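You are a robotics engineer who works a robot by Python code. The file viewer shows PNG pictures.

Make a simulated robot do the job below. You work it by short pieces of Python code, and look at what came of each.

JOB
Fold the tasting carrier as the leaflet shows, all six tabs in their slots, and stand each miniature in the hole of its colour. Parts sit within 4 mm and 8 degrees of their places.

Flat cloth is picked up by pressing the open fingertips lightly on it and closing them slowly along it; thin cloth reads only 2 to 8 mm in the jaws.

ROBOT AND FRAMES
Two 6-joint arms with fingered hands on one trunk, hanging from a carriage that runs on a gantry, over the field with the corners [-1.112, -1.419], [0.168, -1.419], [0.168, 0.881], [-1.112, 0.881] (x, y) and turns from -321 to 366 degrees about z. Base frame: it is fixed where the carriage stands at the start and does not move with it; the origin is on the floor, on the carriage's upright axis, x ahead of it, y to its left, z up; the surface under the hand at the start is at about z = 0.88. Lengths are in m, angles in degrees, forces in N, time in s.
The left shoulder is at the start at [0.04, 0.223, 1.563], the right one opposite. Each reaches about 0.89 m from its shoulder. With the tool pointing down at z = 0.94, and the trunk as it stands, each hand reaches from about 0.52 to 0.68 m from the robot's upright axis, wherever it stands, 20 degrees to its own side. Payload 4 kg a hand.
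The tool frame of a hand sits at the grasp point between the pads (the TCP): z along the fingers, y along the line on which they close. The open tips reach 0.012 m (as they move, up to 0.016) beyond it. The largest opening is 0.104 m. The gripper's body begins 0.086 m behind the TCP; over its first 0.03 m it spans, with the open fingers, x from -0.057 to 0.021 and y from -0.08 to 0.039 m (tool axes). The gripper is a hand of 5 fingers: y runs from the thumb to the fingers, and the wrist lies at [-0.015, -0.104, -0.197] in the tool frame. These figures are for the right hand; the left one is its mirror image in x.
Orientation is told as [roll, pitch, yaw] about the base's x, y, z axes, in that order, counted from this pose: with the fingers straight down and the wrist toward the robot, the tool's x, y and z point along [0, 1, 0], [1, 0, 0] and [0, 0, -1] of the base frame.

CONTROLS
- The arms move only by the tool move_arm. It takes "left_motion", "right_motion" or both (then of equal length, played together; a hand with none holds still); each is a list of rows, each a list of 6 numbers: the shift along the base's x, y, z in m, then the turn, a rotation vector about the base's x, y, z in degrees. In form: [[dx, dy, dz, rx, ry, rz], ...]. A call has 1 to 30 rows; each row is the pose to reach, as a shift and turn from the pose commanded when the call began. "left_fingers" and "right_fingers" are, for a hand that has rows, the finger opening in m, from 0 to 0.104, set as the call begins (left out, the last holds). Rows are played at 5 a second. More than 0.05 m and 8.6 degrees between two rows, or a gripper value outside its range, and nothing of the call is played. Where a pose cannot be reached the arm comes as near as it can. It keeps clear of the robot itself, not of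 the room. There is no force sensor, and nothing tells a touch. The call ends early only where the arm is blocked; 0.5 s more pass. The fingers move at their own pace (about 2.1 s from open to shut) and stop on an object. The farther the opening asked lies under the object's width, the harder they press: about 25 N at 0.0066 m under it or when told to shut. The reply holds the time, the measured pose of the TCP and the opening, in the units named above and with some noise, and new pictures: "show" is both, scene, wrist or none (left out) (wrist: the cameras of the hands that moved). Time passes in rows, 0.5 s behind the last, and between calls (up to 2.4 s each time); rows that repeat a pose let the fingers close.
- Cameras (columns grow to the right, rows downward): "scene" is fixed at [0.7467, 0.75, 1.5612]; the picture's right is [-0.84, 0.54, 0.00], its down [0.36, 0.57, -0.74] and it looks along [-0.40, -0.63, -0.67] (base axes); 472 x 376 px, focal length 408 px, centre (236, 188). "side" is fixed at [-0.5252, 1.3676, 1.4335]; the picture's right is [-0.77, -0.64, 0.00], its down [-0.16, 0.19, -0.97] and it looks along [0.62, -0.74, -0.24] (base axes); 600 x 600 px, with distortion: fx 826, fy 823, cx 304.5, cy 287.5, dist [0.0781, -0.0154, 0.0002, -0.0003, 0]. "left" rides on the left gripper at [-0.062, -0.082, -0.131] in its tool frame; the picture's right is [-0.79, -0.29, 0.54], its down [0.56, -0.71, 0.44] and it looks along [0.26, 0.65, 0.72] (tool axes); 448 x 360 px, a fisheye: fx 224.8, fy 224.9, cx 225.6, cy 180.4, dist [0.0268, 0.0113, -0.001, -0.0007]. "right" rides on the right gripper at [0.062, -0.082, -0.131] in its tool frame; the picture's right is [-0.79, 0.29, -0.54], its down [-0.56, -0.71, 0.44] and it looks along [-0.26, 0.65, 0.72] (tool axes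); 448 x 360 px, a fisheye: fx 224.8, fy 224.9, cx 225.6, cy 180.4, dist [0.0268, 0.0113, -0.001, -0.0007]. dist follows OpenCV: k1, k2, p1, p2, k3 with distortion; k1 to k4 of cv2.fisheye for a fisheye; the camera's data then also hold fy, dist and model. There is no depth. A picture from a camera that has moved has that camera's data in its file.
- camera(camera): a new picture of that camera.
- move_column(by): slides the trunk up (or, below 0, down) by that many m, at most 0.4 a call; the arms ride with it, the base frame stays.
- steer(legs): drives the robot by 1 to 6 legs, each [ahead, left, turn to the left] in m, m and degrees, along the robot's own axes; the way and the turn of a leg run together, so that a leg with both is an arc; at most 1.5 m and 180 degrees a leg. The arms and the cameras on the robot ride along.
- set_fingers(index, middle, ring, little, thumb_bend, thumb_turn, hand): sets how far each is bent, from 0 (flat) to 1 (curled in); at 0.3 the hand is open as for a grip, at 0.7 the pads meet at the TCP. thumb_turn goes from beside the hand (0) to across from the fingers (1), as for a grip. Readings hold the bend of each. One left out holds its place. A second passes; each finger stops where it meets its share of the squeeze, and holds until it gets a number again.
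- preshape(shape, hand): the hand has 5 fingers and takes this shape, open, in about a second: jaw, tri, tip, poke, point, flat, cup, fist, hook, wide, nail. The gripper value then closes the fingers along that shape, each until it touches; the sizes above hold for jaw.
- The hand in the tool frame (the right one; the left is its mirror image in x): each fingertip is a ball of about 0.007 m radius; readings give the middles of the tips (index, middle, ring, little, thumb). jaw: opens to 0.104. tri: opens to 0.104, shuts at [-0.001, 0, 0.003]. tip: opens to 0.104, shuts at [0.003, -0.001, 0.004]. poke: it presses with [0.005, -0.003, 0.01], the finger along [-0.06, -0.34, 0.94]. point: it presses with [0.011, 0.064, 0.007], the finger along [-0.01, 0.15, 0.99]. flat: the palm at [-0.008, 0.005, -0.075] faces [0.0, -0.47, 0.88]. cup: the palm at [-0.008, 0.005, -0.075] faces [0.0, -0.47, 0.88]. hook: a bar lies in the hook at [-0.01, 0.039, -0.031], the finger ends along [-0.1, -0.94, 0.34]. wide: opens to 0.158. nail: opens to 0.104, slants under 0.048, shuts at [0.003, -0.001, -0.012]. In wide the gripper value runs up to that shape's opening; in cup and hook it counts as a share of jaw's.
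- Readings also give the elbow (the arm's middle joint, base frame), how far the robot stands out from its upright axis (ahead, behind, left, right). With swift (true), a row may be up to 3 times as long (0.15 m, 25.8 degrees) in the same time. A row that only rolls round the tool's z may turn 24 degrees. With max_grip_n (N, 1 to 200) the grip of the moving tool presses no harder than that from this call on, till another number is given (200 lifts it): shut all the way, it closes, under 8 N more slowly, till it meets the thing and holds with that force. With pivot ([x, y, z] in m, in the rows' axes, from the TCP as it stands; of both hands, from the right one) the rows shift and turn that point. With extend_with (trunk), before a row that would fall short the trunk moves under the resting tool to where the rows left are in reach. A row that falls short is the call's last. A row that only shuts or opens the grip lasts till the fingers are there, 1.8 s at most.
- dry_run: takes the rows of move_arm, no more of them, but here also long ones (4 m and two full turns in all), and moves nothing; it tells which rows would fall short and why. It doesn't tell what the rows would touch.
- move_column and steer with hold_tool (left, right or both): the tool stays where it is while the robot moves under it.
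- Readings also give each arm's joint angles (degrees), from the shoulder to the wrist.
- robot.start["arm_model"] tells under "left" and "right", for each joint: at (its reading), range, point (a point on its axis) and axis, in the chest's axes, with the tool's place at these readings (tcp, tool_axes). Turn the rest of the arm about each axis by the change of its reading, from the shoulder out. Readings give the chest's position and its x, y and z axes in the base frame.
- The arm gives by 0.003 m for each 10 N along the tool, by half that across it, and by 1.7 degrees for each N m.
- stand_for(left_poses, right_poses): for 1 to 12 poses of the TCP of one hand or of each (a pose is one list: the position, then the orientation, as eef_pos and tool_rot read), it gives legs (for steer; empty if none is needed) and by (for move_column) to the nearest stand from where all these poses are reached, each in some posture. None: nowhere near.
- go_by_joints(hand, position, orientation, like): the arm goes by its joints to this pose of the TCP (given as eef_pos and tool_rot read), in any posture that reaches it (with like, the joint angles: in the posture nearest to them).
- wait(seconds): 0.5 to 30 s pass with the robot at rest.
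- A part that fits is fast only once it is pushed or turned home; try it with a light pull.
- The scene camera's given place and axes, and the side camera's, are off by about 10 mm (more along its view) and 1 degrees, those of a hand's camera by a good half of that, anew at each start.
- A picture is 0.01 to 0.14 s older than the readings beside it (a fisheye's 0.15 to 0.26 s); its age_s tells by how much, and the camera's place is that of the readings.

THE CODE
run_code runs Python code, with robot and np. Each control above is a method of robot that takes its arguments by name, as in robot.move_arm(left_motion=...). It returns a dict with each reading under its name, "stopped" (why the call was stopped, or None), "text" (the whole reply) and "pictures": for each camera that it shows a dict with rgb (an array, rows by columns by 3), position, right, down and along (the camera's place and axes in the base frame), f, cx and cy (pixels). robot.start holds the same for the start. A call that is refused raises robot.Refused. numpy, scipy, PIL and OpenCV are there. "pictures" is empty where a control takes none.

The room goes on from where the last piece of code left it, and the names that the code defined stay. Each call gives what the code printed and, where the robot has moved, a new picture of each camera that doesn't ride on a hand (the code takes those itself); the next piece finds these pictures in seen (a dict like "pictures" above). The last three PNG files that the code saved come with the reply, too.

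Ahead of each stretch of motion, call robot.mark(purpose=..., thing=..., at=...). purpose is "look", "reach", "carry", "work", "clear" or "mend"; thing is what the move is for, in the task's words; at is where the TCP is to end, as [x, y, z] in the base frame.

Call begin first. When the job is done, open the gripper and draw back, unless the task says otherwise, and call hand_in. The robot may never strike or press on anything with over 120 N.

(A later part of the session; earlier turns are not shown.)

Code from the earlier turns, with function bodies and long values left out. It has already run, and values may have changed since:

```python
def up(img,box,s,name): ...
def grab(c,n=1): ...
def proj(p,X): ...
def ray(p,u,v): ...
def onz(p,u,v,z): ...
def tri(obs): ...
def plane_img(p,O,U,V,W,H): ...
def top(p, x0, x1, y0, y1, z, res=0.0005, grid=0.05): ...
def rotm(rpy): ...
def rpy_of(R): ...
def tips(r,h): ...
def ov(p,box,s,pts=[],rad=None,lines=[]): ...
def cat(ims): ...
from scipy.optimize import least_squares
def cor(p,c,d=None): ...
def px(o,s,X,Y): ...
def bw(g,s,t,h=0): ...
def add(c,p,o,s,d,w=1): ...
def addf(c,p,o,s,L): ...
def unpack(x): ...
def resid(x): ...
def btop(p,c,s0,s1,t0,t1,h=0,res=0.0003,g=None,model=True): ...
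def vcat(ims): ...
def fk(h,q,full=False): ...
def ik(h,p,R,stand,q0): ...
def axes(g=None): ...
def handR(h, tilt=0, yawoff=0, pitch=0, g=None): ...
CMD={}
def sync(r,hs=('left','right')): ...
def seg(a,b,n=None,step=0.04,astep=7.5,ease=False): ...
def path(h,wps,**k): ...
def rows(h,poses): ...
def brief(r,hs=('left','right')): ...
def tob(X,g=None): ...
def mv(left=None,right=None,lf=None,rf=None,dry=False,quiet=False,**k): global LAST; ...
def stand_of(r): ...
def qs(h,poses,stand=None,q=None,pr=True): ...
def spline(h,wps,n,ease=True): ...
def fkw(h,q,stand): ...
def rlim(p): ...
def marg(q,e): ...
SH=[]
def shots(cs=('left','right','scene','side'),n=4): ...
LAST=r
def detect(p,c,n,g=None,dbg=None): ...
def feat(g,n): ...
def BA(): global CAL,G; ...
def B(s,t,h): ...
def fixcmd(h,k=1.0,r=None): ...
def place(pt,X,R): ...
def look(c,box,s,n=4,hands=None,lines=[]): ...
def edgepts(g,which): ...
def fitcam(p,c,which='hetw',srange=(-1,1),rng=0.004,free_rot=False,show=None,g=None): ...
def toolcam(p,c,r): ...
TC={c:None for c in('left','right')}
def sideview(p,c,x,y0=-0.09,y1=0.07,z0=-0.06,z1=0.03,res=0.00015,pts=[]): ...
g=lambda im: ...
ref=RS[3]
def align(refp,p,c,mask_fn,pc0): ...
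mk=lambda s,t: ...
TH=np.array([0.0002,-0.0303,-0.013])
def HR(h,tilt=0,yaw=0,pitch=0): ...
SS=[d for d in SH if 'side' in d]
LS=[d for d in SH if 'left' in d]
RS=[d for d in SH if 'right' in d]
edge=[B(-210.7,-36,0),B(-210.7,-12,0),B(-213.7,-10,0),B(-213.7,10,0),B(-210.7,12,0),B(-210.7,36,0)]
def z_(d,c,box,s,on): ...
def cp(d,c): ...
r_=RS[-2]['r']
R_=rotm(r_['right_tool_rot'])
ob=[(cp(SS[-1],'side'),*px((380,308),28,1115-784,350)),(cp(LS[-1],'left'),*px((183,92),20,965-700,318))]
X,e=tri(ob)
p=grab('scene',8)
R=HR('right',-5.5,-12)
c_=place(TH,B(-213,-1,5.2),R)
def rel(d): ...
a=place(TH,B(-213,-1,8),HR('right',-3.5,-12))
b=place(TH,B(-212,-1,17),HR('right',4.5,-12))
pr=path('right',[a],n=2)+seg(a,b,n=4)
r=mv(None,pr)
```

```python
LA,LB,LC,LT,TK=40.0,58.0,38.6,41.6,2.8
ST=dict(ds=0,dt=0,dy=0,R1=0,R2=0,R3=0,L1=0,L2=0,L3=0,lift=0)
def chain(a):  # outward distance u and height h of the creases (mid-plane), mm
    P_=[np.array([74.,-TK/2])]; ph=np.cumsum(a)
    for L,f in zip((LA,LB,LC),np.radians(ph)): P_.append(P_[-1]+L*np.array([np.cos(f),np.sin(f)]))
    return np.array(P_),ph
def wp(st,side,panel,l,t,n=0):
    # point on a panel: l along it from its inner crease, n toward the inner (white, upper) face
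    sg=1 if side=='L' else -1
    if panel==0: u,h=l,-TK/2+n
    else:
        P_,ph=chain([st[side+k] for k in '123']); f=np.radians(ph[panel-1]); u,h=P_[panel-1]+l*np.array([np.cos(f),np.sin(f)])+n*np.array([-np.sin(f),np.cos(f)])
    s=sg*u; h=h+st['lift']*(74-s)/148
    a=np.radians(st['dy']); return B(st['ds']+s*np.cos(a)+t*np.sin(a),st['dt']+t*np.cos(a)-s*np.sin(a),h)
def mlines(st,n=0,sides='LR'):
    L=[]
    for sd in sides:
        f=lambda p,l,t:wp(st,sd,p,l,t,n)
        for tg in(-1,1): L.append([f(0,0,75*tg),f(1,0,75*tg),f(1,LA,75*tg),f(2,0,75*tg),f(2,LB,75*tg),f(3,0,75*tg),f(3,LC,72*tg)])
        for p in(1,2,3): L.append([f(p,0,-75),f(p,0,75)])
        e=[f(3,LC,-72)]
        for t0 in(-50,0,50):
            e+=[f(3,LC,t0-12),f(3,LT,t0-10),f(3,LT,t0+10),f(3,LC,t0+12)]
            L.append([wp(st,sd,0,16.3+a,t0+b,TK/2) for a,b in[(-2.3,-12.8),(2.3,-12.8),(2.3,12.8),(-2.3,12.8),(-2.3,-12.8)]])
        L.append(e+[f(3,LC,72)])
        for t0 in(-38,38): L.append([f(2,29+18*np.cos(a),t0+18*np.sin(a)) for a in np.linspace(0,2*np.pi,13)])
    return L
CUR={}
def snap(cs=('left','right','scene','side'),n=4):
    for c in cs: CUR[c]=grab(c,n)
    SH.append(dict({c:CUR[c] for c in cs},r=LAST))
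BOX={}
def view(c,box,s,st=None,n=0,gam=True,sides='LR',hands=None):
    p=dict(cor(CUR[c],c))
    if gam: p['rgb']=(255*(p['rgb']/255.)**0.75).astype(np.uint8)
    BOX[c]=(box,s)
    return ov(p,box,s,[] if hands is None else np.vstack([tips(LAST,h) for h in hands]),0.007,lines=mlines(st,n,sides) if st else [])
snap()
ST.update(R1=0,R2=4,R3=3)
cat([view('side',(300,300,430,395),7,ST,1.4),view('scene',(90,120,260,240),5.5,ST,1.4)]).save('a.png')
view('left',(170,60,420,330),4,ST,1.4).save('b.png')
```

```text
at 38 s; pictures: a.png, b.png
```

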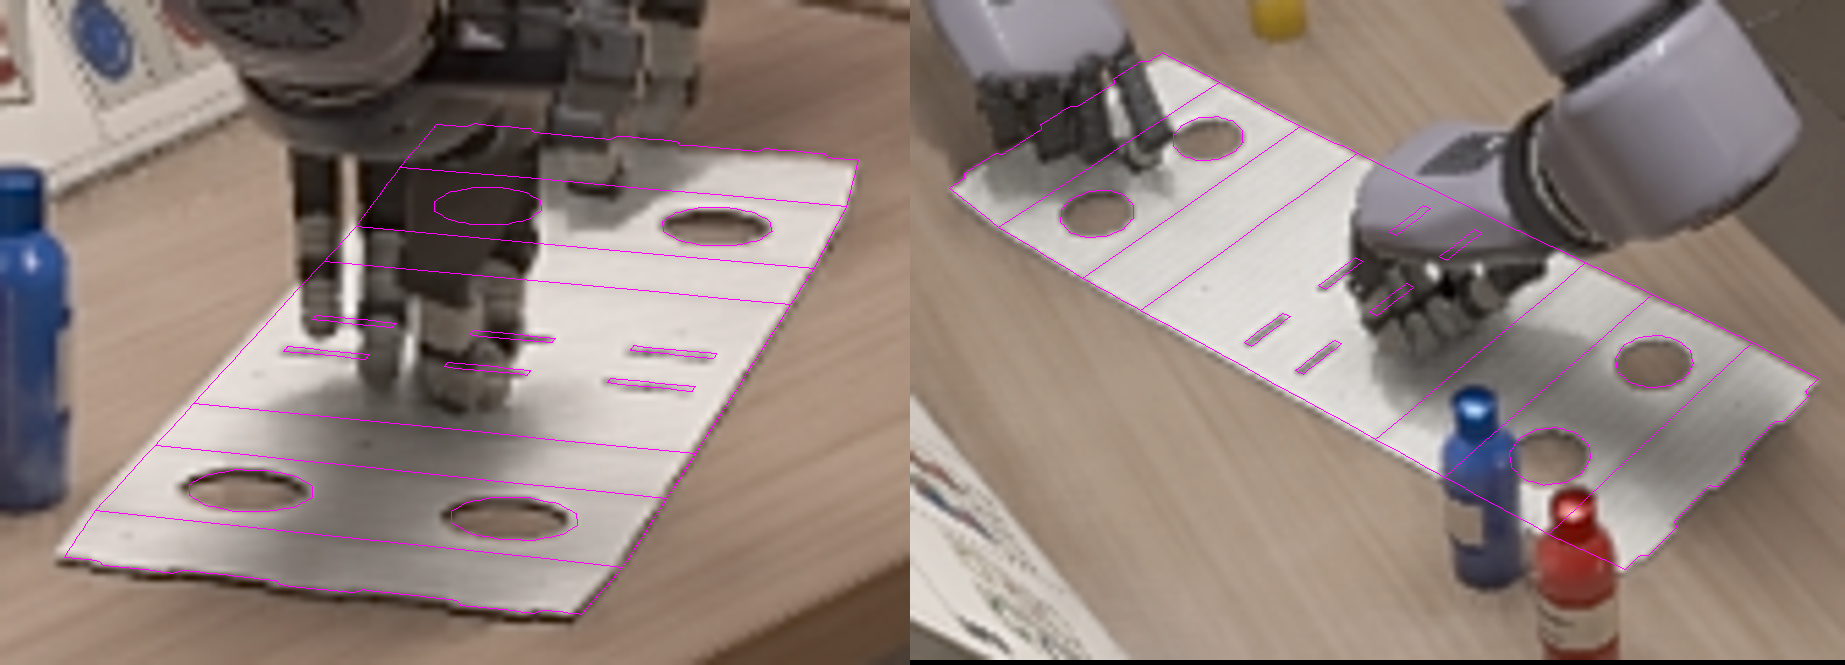

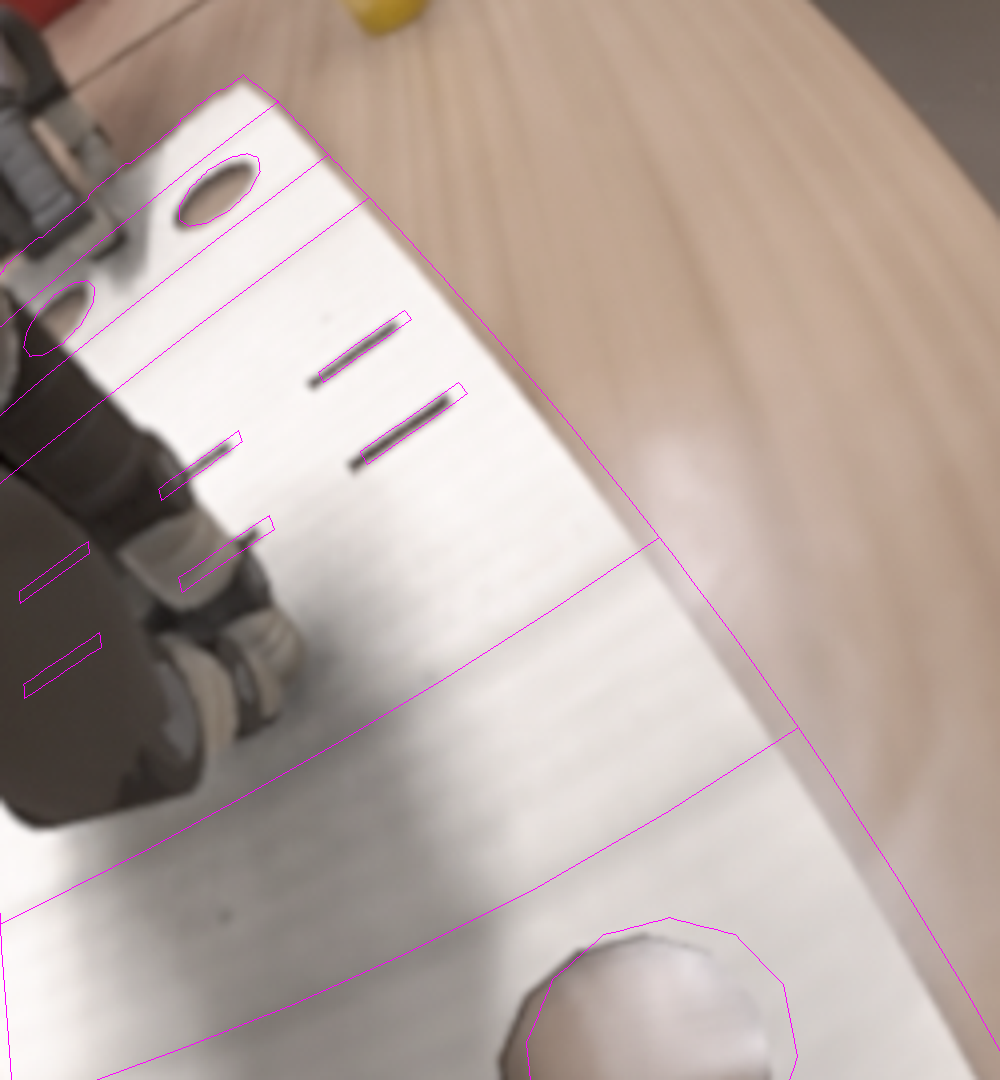

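```python
ST.update(ds=1.5,dt=1.5,dy=0.4)
def nailpts(o):
    k=(0.044-o)/2
    return np.array([0.0002,-0.0303+k,-0.013]),np.array([0.0078,0.0276-k,-0.0104]),np.array([0.0008,-0.0268+k,-0.0043])
def scoop_pose(h,phi,o,c3=170.5,over=5,ih=6.5,yaw=-12,t=-1,iu=11):
    sg=-1 if h=='right' else 1; mir=np.array([1 if h=='right' else -1,1,1])
    th,ix,nl=[v*mir for v in nailpts(o)]; f=np.radians(phi)
    N=B(sg*(c3+(LT-over)*np.cos(f)),t,0.0+(LT-over)*np.sin(f))
    from scipy.optimize import brentq
    tl=brentq(lambda a:tob(N+HR(h,a,yaw)@(ix-nl))[2]*1000-ih,-20,70)
    R=HR(h,tl,yaw); return place(nl,N,R),tl,tob(N+R@(ix-nl))*1000
for phi,o in[(12,.039),(20,.039),(28,.039),(36,.035),(45,.035),(52,.032)]: print(phi,o,scoop_pose('right',phi,o)[1:])
pA=[scoop_pose('right',f,0.040)[0] for f in(14,17,20,23,26,29)]
pB=[scoop_pose('right',f,0.035)[0] for f in(32,35,38,41,44,47)]
mv(None,pA+pB,dry=True);
```

```text
12 0.039 (8.316670583312861, array([-156.16943142,    2.4992401 ,    6.5       ]))
20 0.039 (13.983532888053098, array([-155.10703246,    2.42589676,    6.5       ]))
28 0.039 (19.43247596671101, array([-153.80752682,    2.26066328,    6.5       ]))
36 0.035 (26.783944760555688, array([-156.32240964,    1.15096016,    6.5       ]))
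45 0.035 (32.68124352755708, array([-154.32533883,    0.78263301,    6.5       ]))
52 0.032 (39.62280193824571, array([-155.82735536,   -0.24803563,    6.5       ]))
every row is in reach
right fingertips at the last pose, as now bent (base frame): [[0.506, -0.152, 0.888], [0.524, -0.152, 0.934], [0.54, -0.148, 0.942], [0.555, -0.143, 0.95], [0.522, -0.197, 0.92]]
at 38 s; pictures: scene, side
```

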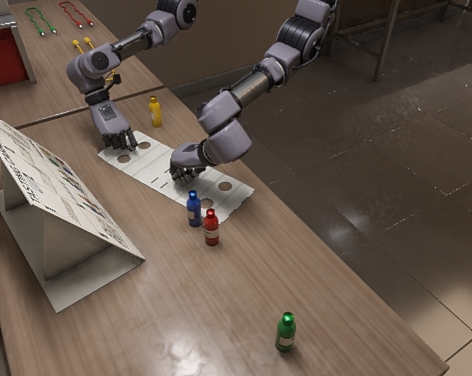

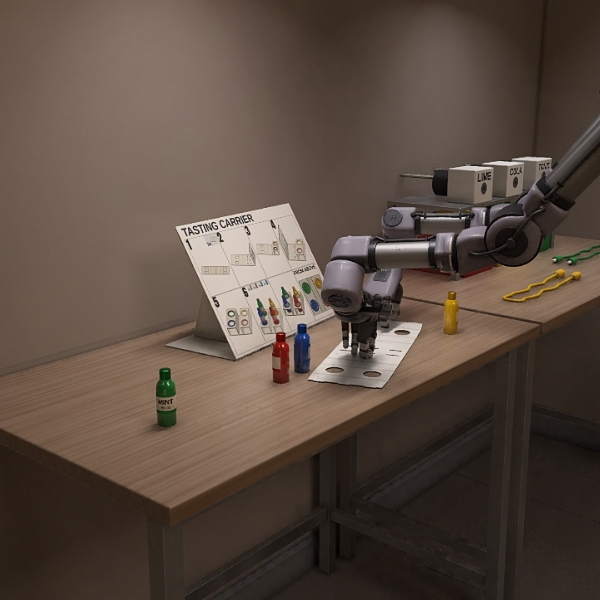

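```python
ob=[(cor(CUR['side'],'side'),*px((370,303),18,1168-840,405)),(cor(CUR['right'],'right'),*px((100,130),5,630,200)),(cor(CUR['left'],'left'),*px((175,70),12,303,590))]
X,e=tri(ob); R_=rotm(LAST['right_tool_rot']); print(e,tob(X)*1000,R_.T@(X-LAST['right_eef_pos']))
cat([view('right',(205,135,275,215),10,hands=['right']),view('left',(170,85,220,135),16,hands=['right'])]).save('a.png')
cat([view('side',(372,308,402,338),24,hands=['right']),view('scene',(112,130,142,160),24,hands=['right'])]).save('b.png')
```

```text
[[-1.0, 0.8], [0.0, -0.1], [0.3, -2.0]] [-144.86407049   -2.20425171   12.55583452] [ 0.01502242  0.03710248 -0.01354626]
at 38 s; pictures: a.png, b.png
```

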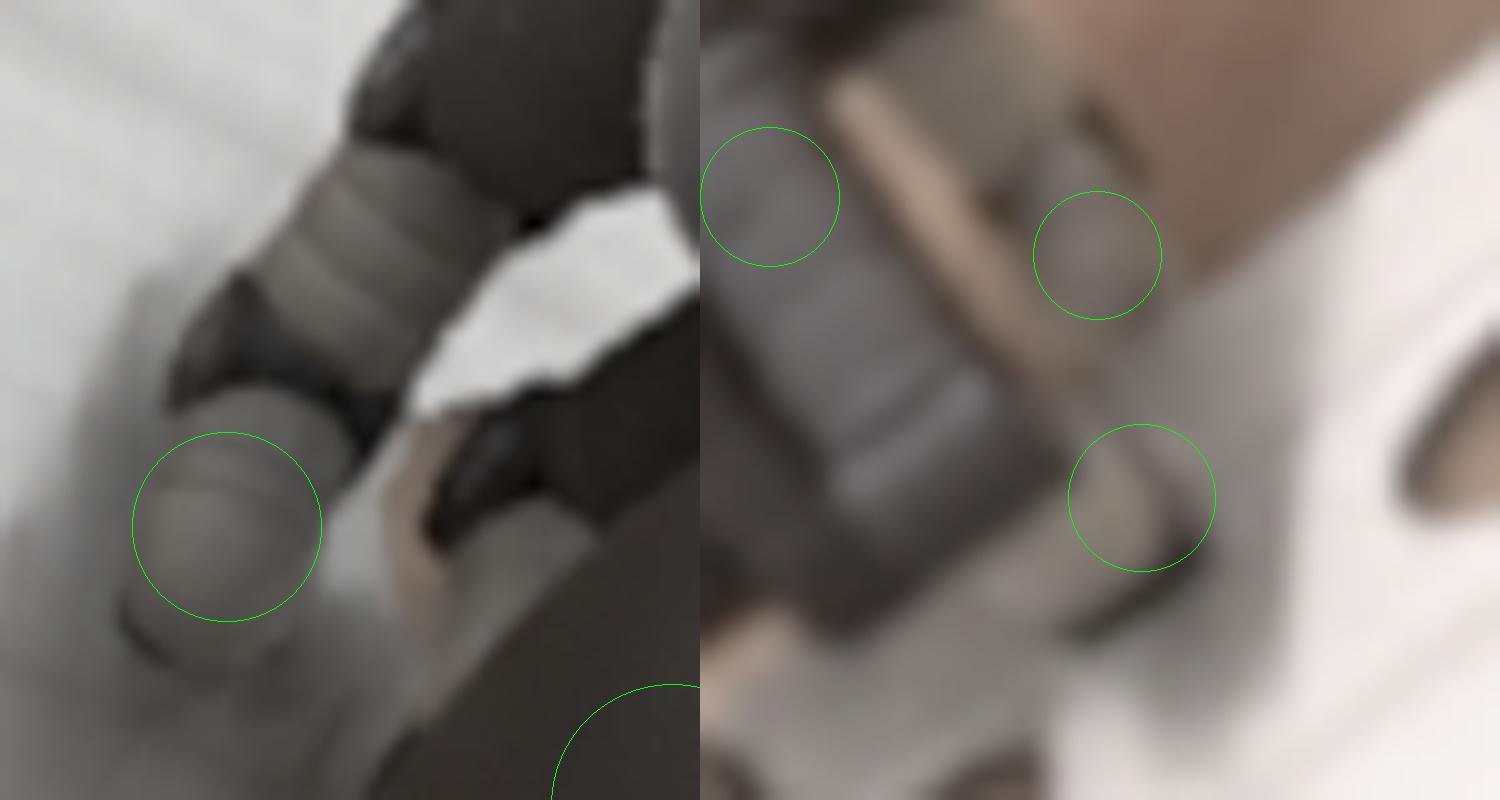

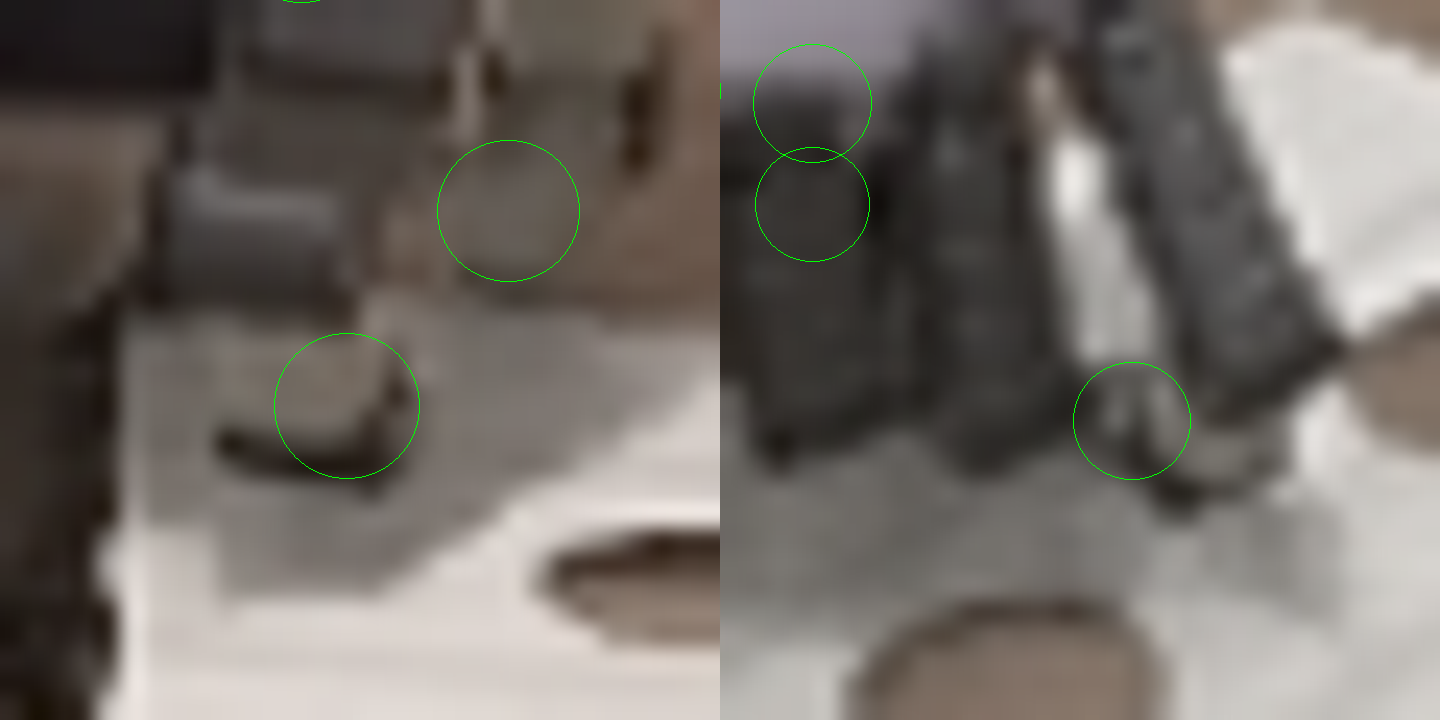

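```python
def arc_pose(h,phi,tl,o=0.044,c3=170.5,over=5,yaw=-12,t=-1):
    sg=-1 if h=='right' else 1; mir=np.array([1 if h=='right' else -1,1,1])
    nl=nailpts(o)[2]*mir; f=np.radians(phi)
    return place(nl,B(sg*(c3+(LT-over)*np.cos(f)),t,(LT-over)*np.sin(f)),HR(h,tl,yaw))
pr=[arc_pose('right',f,np.interp(f,[12,20,30,50],[5,8,12,15])) for f in(14,17,20,24,28,32,36,40,44,48,52)]
r=mv(None,pr); print(r['right_fingertips'][0],r['right_fingertips'][4])
snap(); ST.update(R1=0,R2=2,R3=45)
cat([view('side',(340,290,440,370),9,ST,1.4,sides='R'),view('scene',(85,110,185,190),9,ST,1.4,sides='R')]).save('a.png')
cat([view('left',(160,50,300,190),6,ST,1.4,sides='R'),view('right',(60,90,300,320),4,ST,0,sides='R')]).save('b.png')
```

```text
t 40.7 stopped None chest [-0.0459, -0.2161, 1.4526]
  ! right joints allow a turn about the tool's z of: [40.0, -30.0]
right stz [-172.3    5.7   17.2] err [-3.4  0.8 -0.5] [ 0.1 -0.3  0.3] open 0.0465 nail [0.62, 0.93, 0.95, 0.96, 0.39, 1.0] q [28.8, -6.4, 0.0, 61.4, 15.7, -84.6, -76.3]
   tips [[-141.2, 3.4, 20.1], [-165.9, 17.4, 64.0], [-170.6, 31.9, 72.5], [-174.6, 47.9, 79.9], [-199.1, 0.4, 36.5]]
[0.0086, 0.0282, -0.0106] [-0.0003, -0.0313, -0.0116]
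at 41 s; pictures: scene, side, a.png, b.png
```

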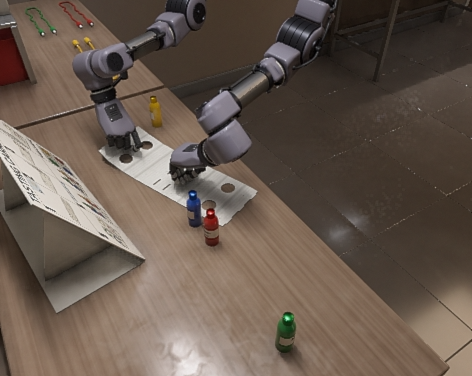

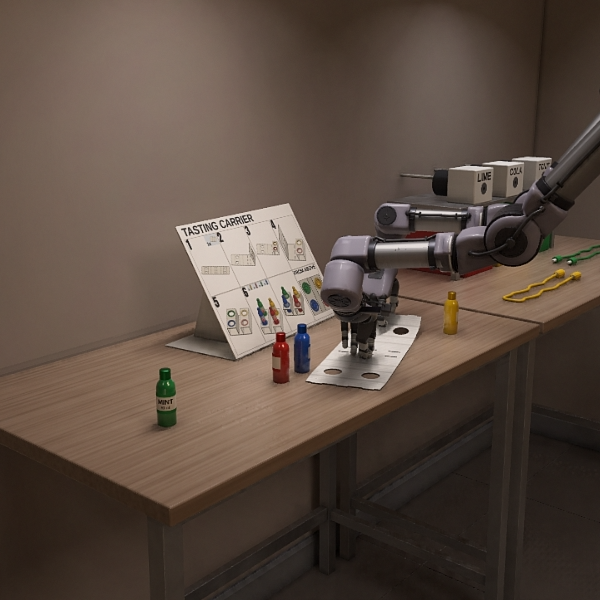

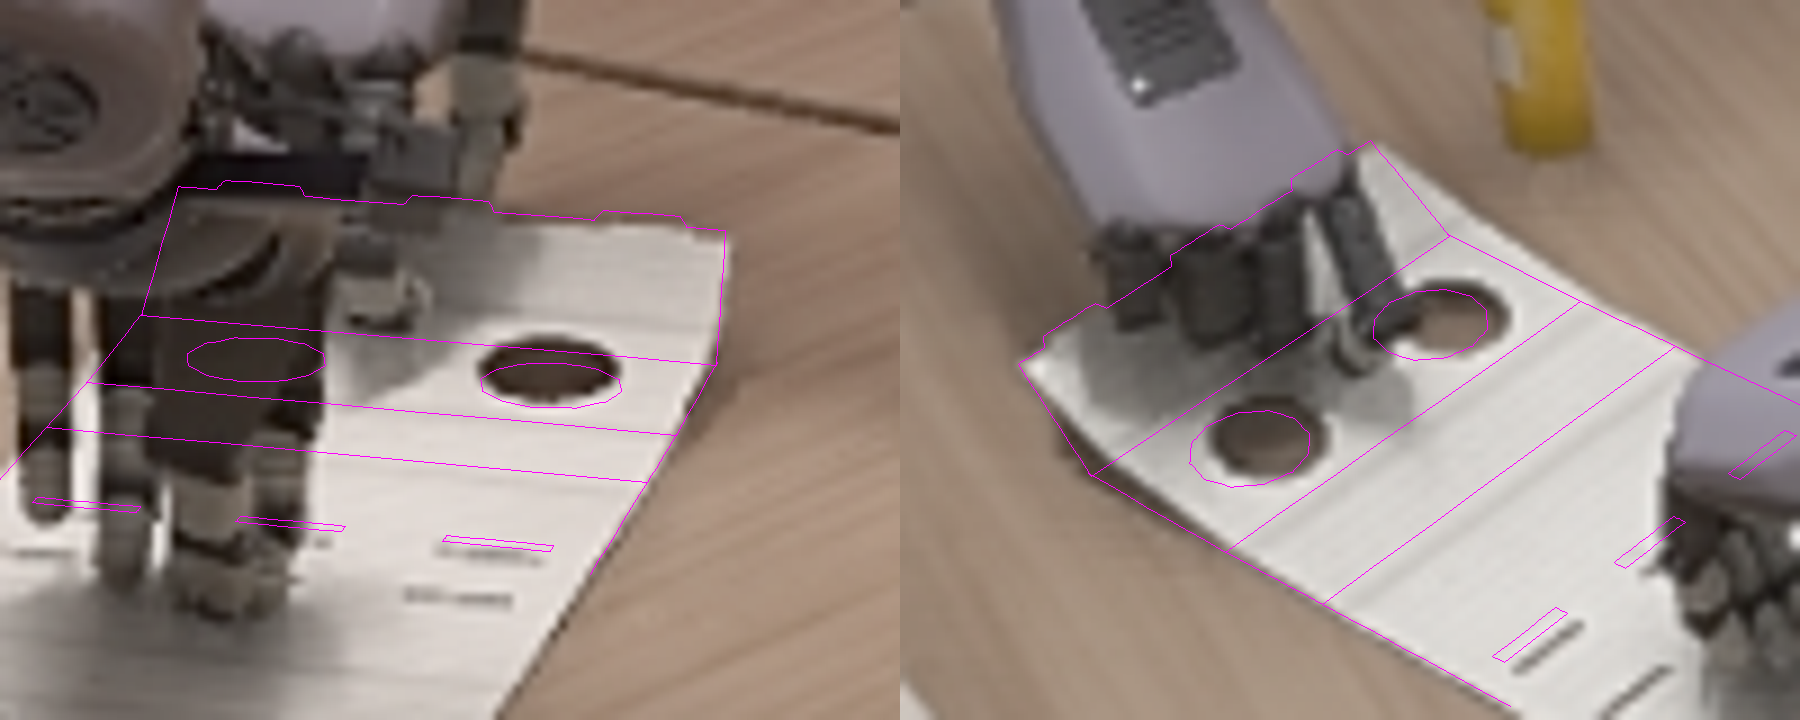

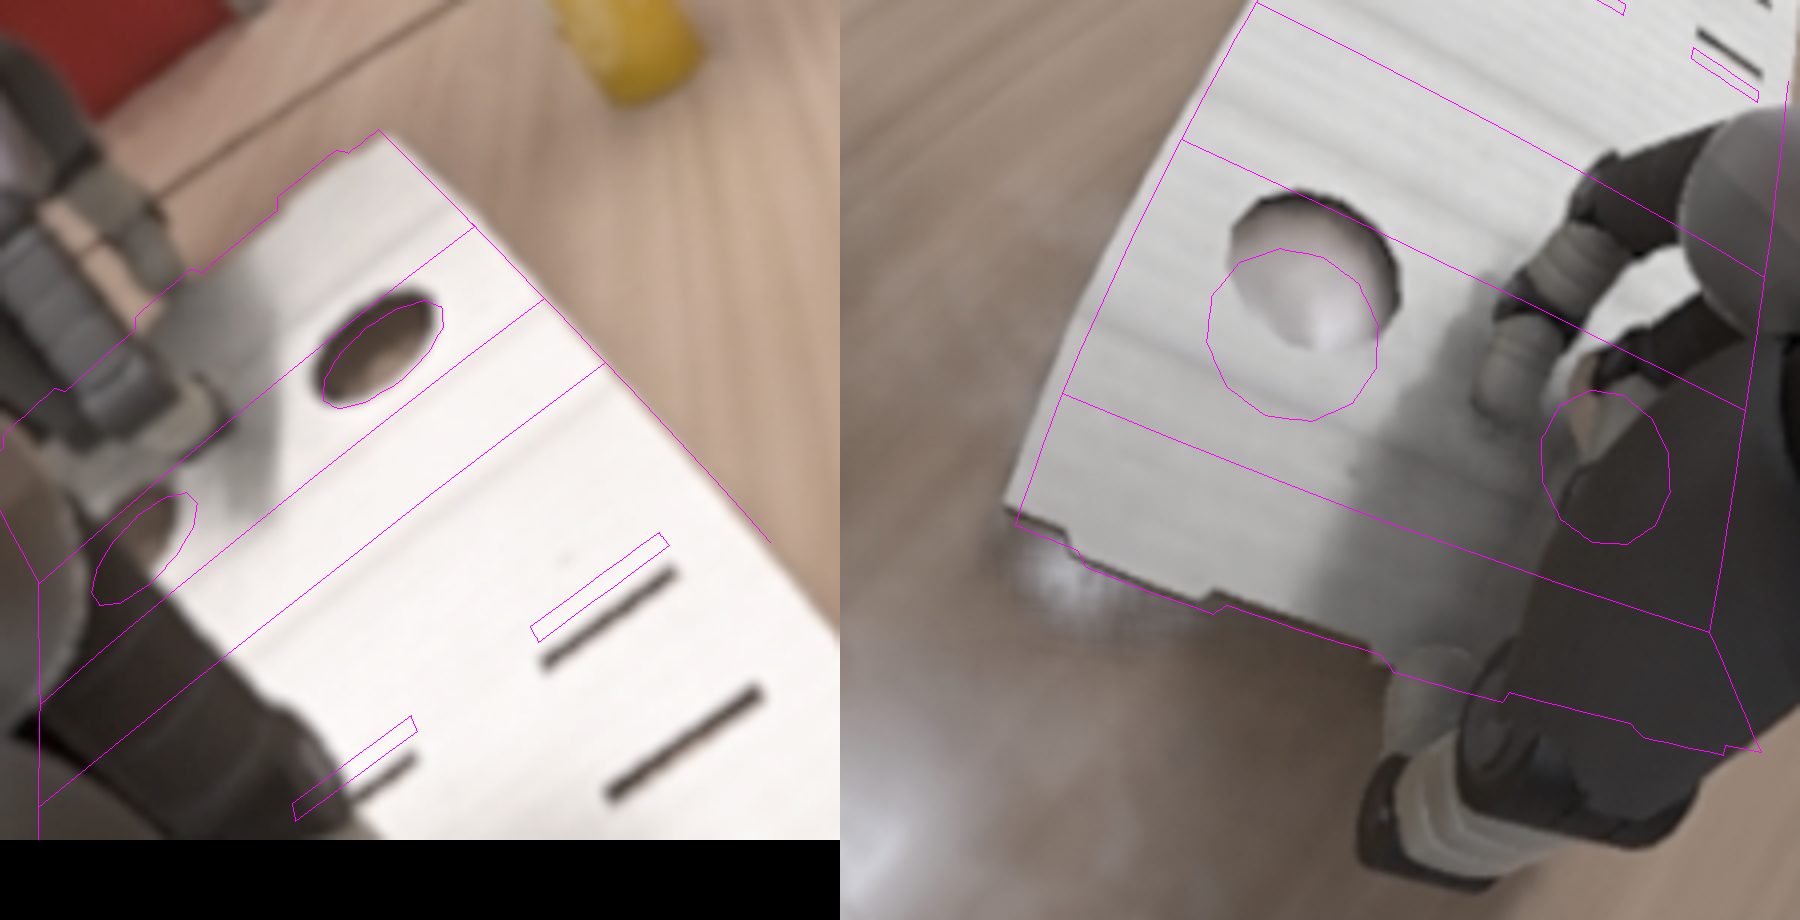

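```python
def lm(st,n):
    k=n.split('_'); sd=k[1]; tg={'F':1,'M':0,'N':-1}[k[2]]; nn={'i':TK/2,'o':-TK/2,'m':0}[k[3] if len(k)>3 else 'i']
    if k[0]=='h': return wp(st,sd,2,29,38*tg,nn)
    if k[0]=='s': return wp(st,sd,0,16.3,50*tg,nn)
    if k[0]=='e': return wp(st,sd,3,LC,72*tg,nn)
    if k[0]=='t': return wp(st,sd,3,LT,50*tg,nn)
    return wp(st,sd,int(k[0][1]),0,75*tg,nn)
def pk(c,xoff=0,yoff=0,**d):
    box,s=BOX[c]; return [(c,n,px(box[:2],s,X-xoff,Y-yoff)) for n,(X,Y) in d.items()]
def fitst(obs,keys,upd=True):
    hc=[c for c in('left','right') if any(o[0]==c for o in obs)]
    def mk_(x): s=dict(ST); s.update(zip(keys,x)); return s
    def f(x):
        s=mk_(x[:len(keys)]); o=x[len(keys):]; r=list(o/0.8)
        pcs={c:cor(CUR[c],c) for c in {q[0] for q in obs}}
        for c,n,uv in obs:
            off=o[3*hc.index(c):][:3]/1000 if c in hc else 0
            r+=list((proj(pcs[c],lm(s,n)+off)-uv)/(0.8 if c in hc else 0.5))
        return np.r_[r,(x[:len(keys)]-[ST[k] for k in keys])/60]
    s=least_squares(f,np.r_[[ST[k] for k in keys],np.zeros(3*len(hc))],loss='soft_l1',f_scale=2)
    sd=np.sqrt(np.diag(np.linalg.inv(s.jac.T@s.jac)))
    print({k:(round(float(v),1),round(float(e),1)) for k,v,e in zip(keys,s.x,sd)},'rms',round(float(np.sqrt(np.mean(s.fun**2))),2),np.round(s.x[len(keys):],1))
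    if upd: ST.update(zip(keys,map(float,s.x)))
    for side in 'RL':
        if any(k[0]==side for k in keys): print(side,np.round(chain([ST[side+k] for k in '123'])[0],1).tolist())
obs=pk('side',h_R_N=(548,369),e_R_N=(731,236),s_R_N=(488,557),s_L_N=(458,598))+pk('scene',900,h_R_F=(1269,437),h_R_N=(1450,320),e_R_F=(1022,368),e_R_N=(1377,144),s_R_F=(1549,647),s_L_F=(1635,695))
obs+=pk('left',h_R_N=(375,347),e_R_N=(384,131),s_R_N=(610,618),s_L_N=(684,744))+pk('right',840,h_R_N=(1316,269),e_R_N=(1003,505),c3_R_N=(1075,315),s_R_F=(1730,54))
fitst(obs,['ds','dt','dy','R1','R2','R3','lift'])
brief(LAST,['left']); print(LAST['left_fingertips'])
cat([view('side',(295,290,440,395),6,ST,1.4),view('scene',(85,110,265,240),5,ST,1.4)]).save('a.png')
```

```text
{'ds': (10.2, 0.6), 'dt': (2.3, 0.4), 'dy': (-0.3, 0.2), 'R1': (4.3, 2.9), 'R2': (4.8, 4.8), 'R3': (14.6, 3.8), 'lift': (0.3, 1.1)} rms 0.4 [ 0.5 -0.2  0.3 -1.  -0.2  0.4]
R [[74.0, -1.4], [113.9, 1.6], [171.2, 10.8], [206.5, 26.3]]
t 40.7 stopped None chest [-0.0459, -0.2161, 1.4526]
  ! right joints allow a turn about the tool's z of: [40.0, -30.0]
left stz [59.1 -0.1 11.7] err [1.1 3.9 3.7] [-0.  -0.2 -0. ] open 0.0 jaw [0.71, 0.71, 0.71, 0.71, 0.74, 1.0] q [31.6, -6.8, 0.0, 52.1, 41.6, -82.6, -91.7]
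   tips [[55.5, -5.9, 8.3], [56.0, 9.7, 10.2], [55.6, 25.5, 13.0], [55.9, 44.1, 24.4], [59.9, 1.9, 10.3]]
[[-0.0058, 0.0029, 0.004], [0.0098, 0.0028, 0.0021], [0.0256, 0.0036, -0.0006], [0.0442, 0.0053, -0.0118], [0.002, -0.0011, 0.0013]]
at 41 s; pictures: a.png
```

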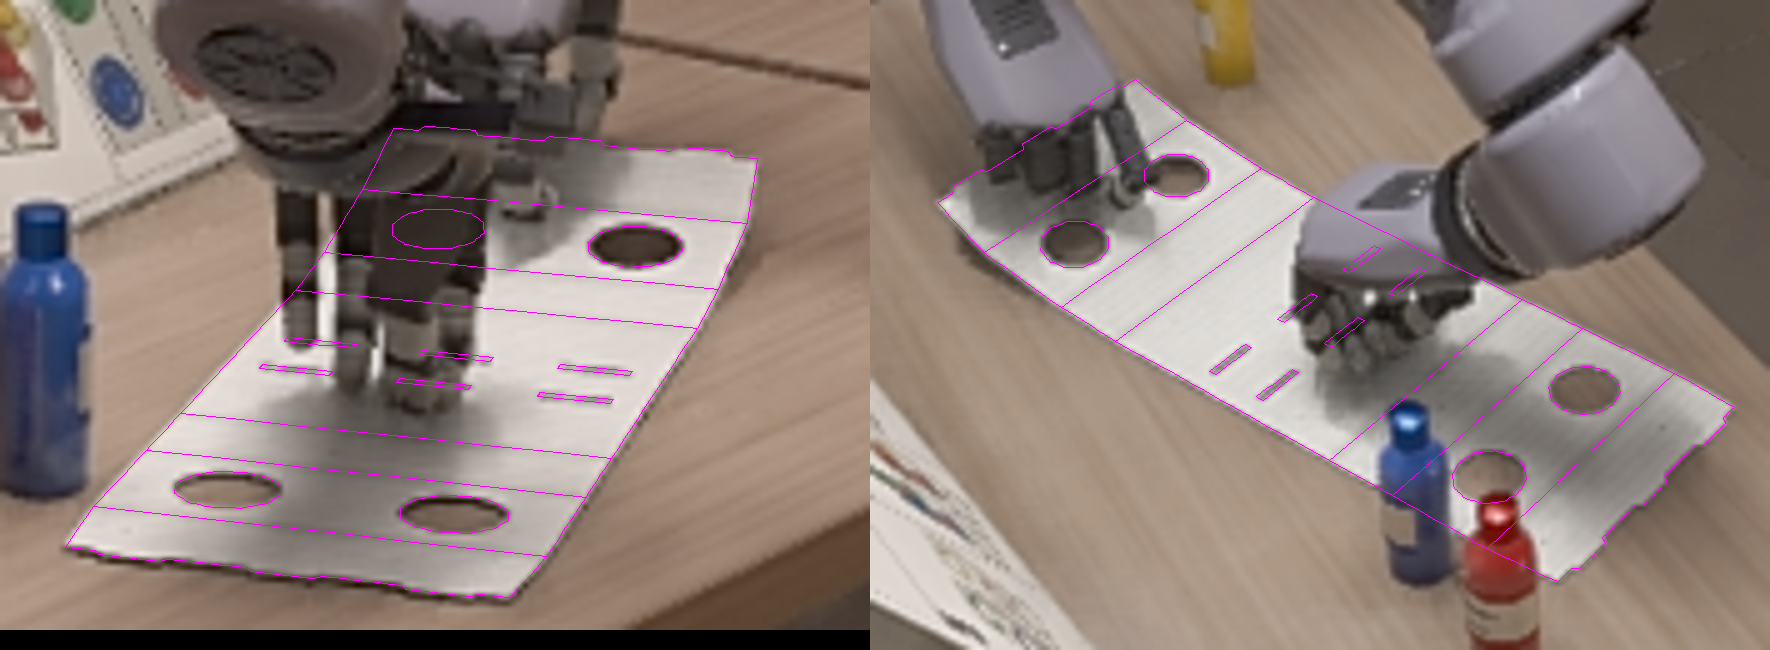

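```python
def pol_pose(h,pt,u0,h0,rad,psi,R,t=-1):
    sg=-1 if h=='right' else 1; f=np.radians(psi)
    return place(pt,B(ST['ds']+sg*(u0+rad*np.cos(f)),t,h0+rad*np.sin(f)),R)
NL=nailpts(0.044)[2]
cur=tob(CMD['right'][0]+CMD['right'][1]@NL)*1000; u=-(cur[0]-ST['ds'])-74; print(cur,np.hypot(u,cur[2]+1.4),np.degrees(np.arctan2(cur[2]+1.4,u)))
pr=[pol_pose('right',NL,74,-1.4,np.interp(p,[15,48],[133.5,130.5]),p,HR('right',15,-12)) for p in np.linspace(16,48,9)]
pl=path('left',[(B(58,-4,6),handR('left',-10))],n=2)
r=mv(pl,pr,dry=True)
if 'every row' in r['text']:
    r=mv(pl,pr); print(r['right_fingertips'][0],r['right_fingertips'][4],r['left_fingertips'])
    snap(); ST.update(R1=30,R2=17,R3=15)
    cat([view('side',(340,260,440,370),8,ST,1.4,sides='R'),view('scene',(85,100,195,200),8,ST,1.4,sides='R')]).save('a.png')
    cat([view('left',(150,30,310,200),5,ST,1.4,sides='R'),view('right',(60,90,300,320),4,ST,0,sides='R')]).save('b.png')
```

```text
[-193.03321      -1.           28.84119358] 132.73305396022286 13.16962406236779
every row is in reach
left fingertips at the last pose, as now bent (base frame): [[0.418, 0.035, 0.883], [0.433, 0.041, 0.884], [0.447, 0.047, 0.887], [0.464, 0.054, 0.899], [0.424, 0.042, 0.885]]
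right fingertips at the last pose, as now bent (base frame): [[0.486, -0.1, 0.969], [0.508, -0.118, 1.012], [0.524, -0.116, 1.021], [0.54, -0.114, 1.028], [0.505, -0.155, 0.986]]
t 43.6 stopped None chest [-0.0459, -0.2149, 1.4532]
  ! left joints allow a turn about the tool's z of: [20.0, -40.0]
  ! right joints allow a turn about the tool's z of: [10.0, -50.0]
left stz [59.1  0.2 11.7] err [1.1 4.2 5.7] [-0.1 -0.3  0.1] open 0.0 jaw [0.71, 0.71, 0.71, 0.71, 0.74, 1.0] q [31.9, -6.9, 0.0, 51.6, 41.8, -82.4, -91.9]
   tips [[55.5, -5.6, 8.3], [56.0, 10.0, 10.2], [55.7, 25.8, 13.0], [56.0, 44.3, 24.4], [60.0, 2.2, 10.3]]
right stz [-126.3    4.8   83.7] err [ 0.8 -0.1 -0.8] [ 0.3 -0.1  0.1] open 0.0419 nail [0.62, 0.93, 0.95, 0.96, 0.41, 1.0] q [28.4, -12.8, 0.0, 72.8, 10.0, -94.8, -71.3]
   tips [[-95.2, 2.6, 86.8], [-120.1, 16.6, 130.6], [-124.9, 31.1, 139.0], [-129.1, 47.0, 146.4], [-150.9, -2.5, 103.8]]
[0.0086, 0.0282, -0.0106] [0.002, -0.0299, -0.0129] [[-0.0058, 0.0029, 0.004], [0.0098, 0.0028, 0.0021], [0.0256, 0.0036, -0.0006], [0.0442, 0.0053, -0.0118], [0.002, -0.0011, 0.0013]]
at 44 s; pictures: scene, side, a.png, b.png
```

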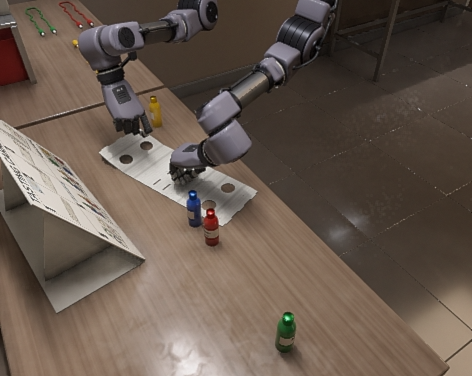

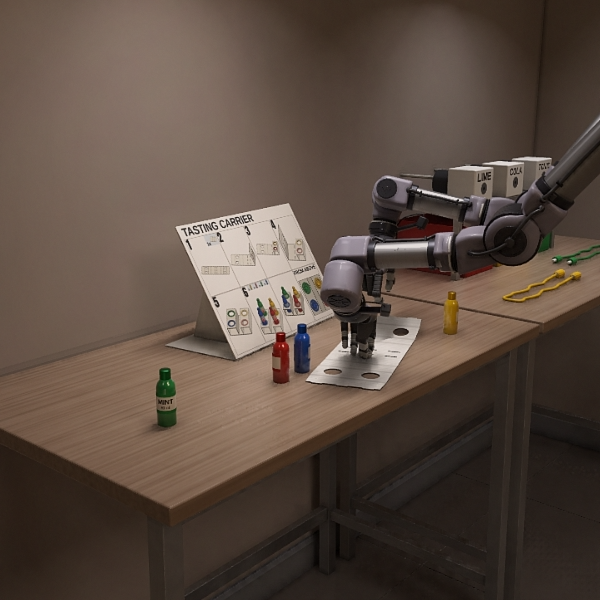

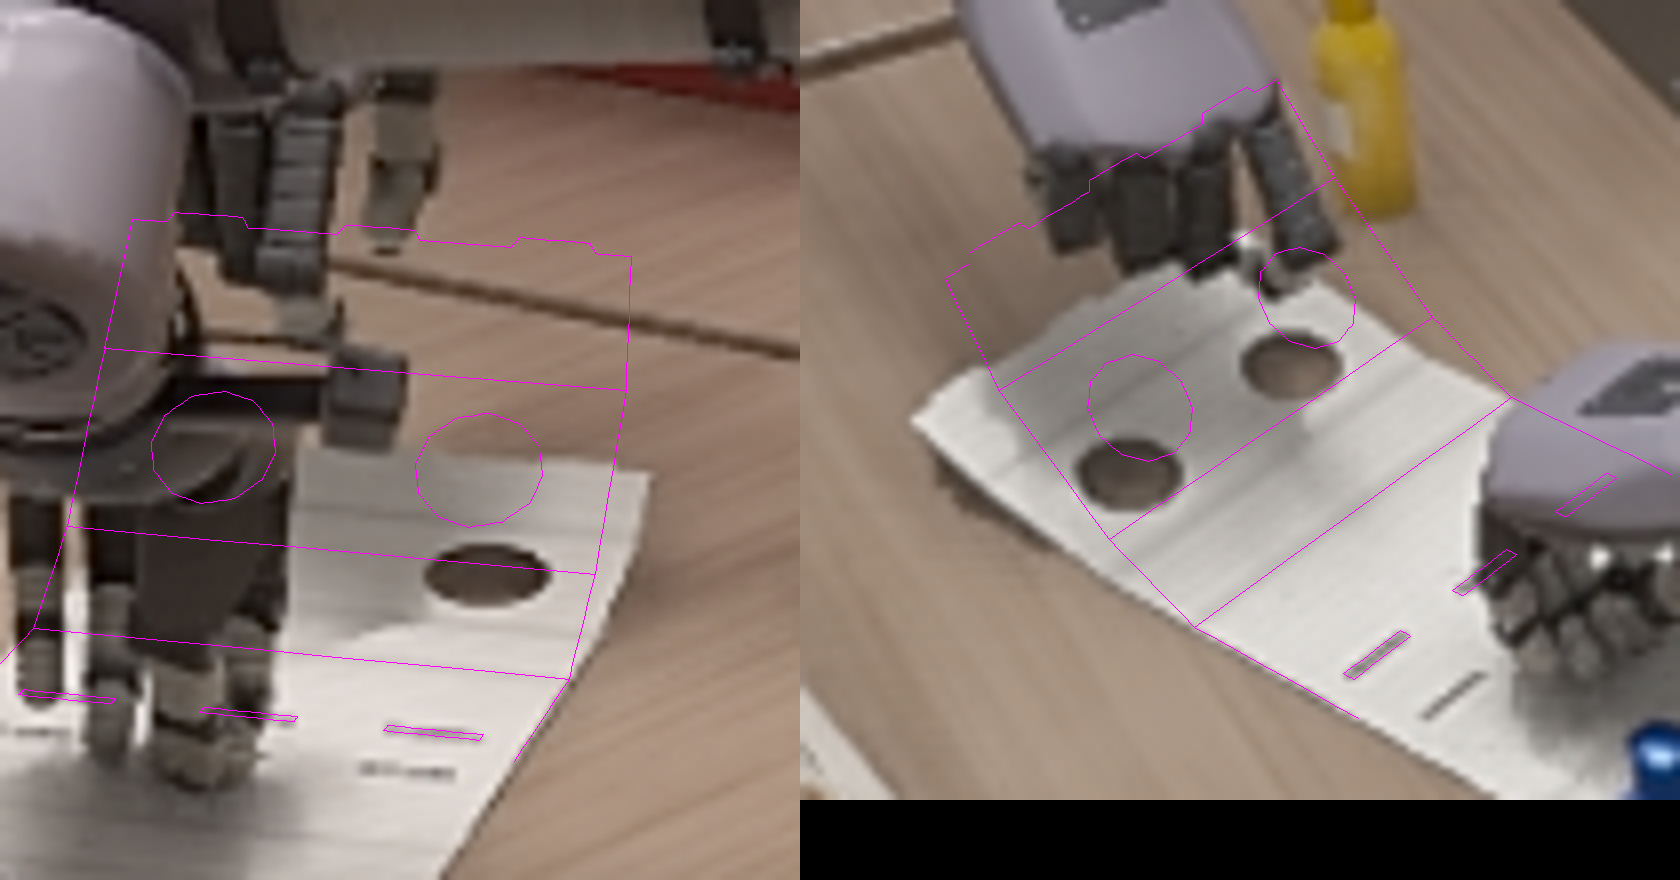

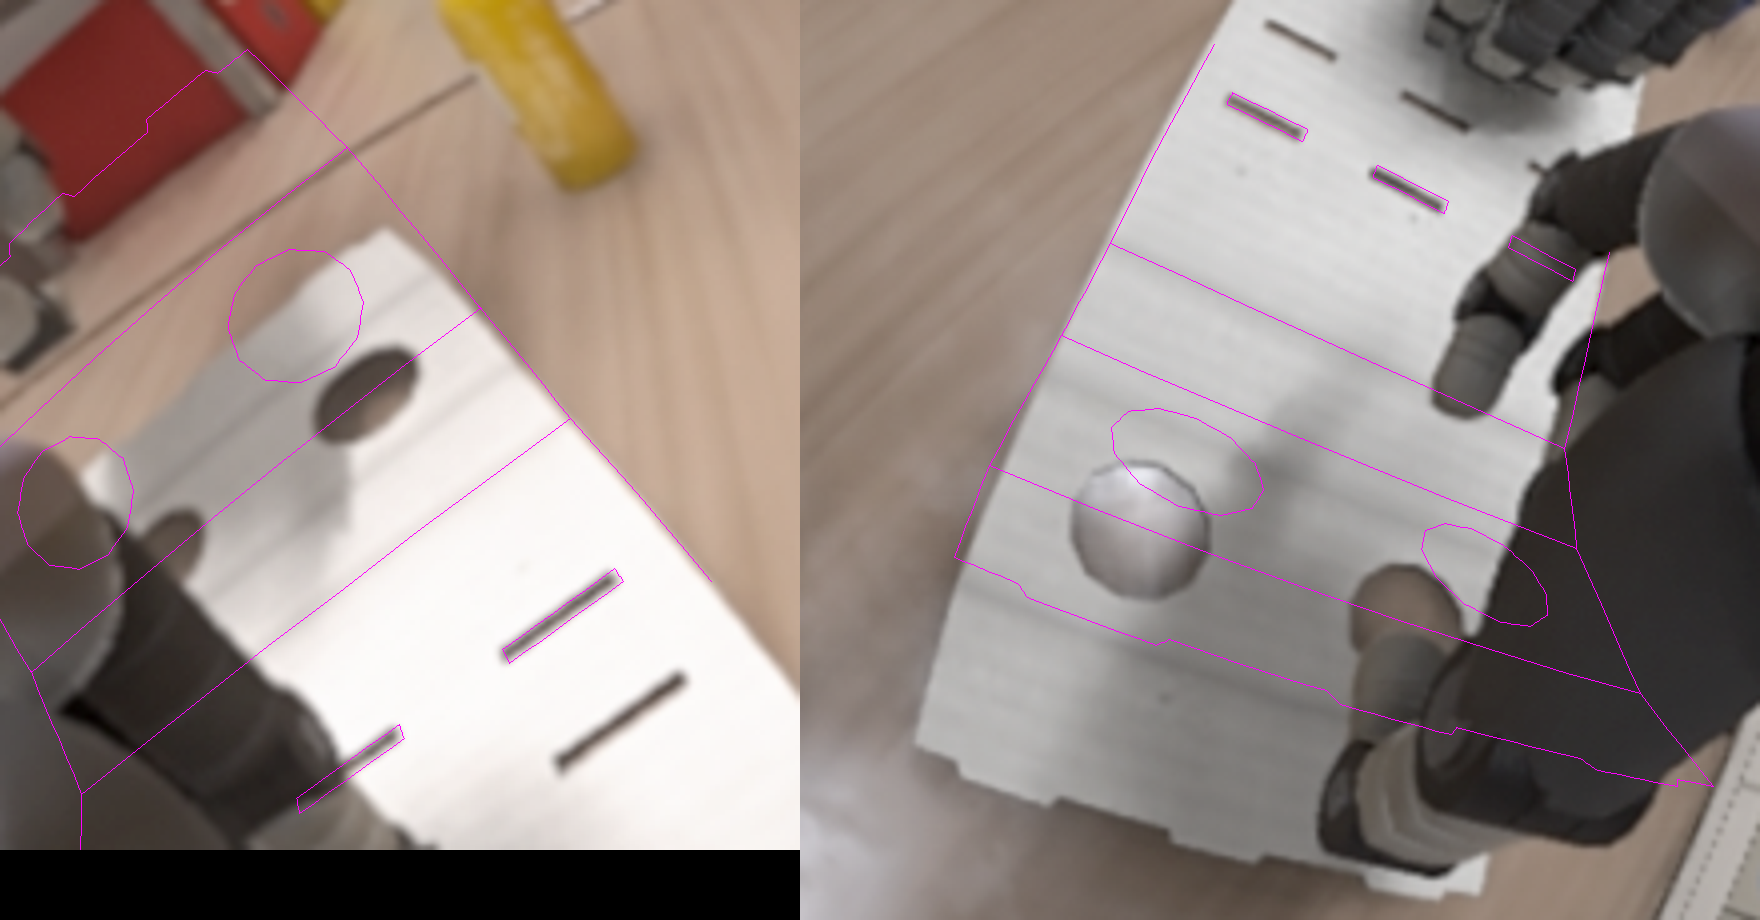

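```python
obs=pk('side',h_R_N=(488,575),e_R_N=(651,475),s_R_N=(433,733),s_L_N=(407,770))+pk('scene',800,h_R_F=(1130,474),h_R_N=(1291,365),e_R_F=(909,420),s_R_F=(1377,654),s_L_F=(1454,696))
obs+=pk('left',h_R_N=(366,395),e_R_N=(387,229),s_R_N=(562,616),s_L_N=(622,722))+pk('right',800,h_R_N=(1141,531),e_R_N=(915,742),e_R_F=(1481,893),s_R_N=(1267,117),s_R_M=(1408,189),s_L_N=(1301,40))
fitst(obs,['ds','dt','dy','R1','R2','R3'])
cat([view('left',(150,30,310,200),5,ST,1.4,sides='R'),view('right',(60,90,300,320),4,ST,1.4,sides='R')]).save('b.png')
```

```text
{'ds': (10.0, 0.5), 'dt': (2.2, 0.4), 'dy': (-0.4, 0.1), 'R1': (4.8, 3.5), 'R2': (-0.7, 7.7), 'R3': (15.2, 7.5)} rms 0.29 [ 0.5  0.1 -0.1 -0.5 -0.3  0. ]
R [[74.0, -1.4], [113.9, 1.9], [171.7, 6.0], [208.2, 18.8]]
at 44 s; pictures: b.png
```

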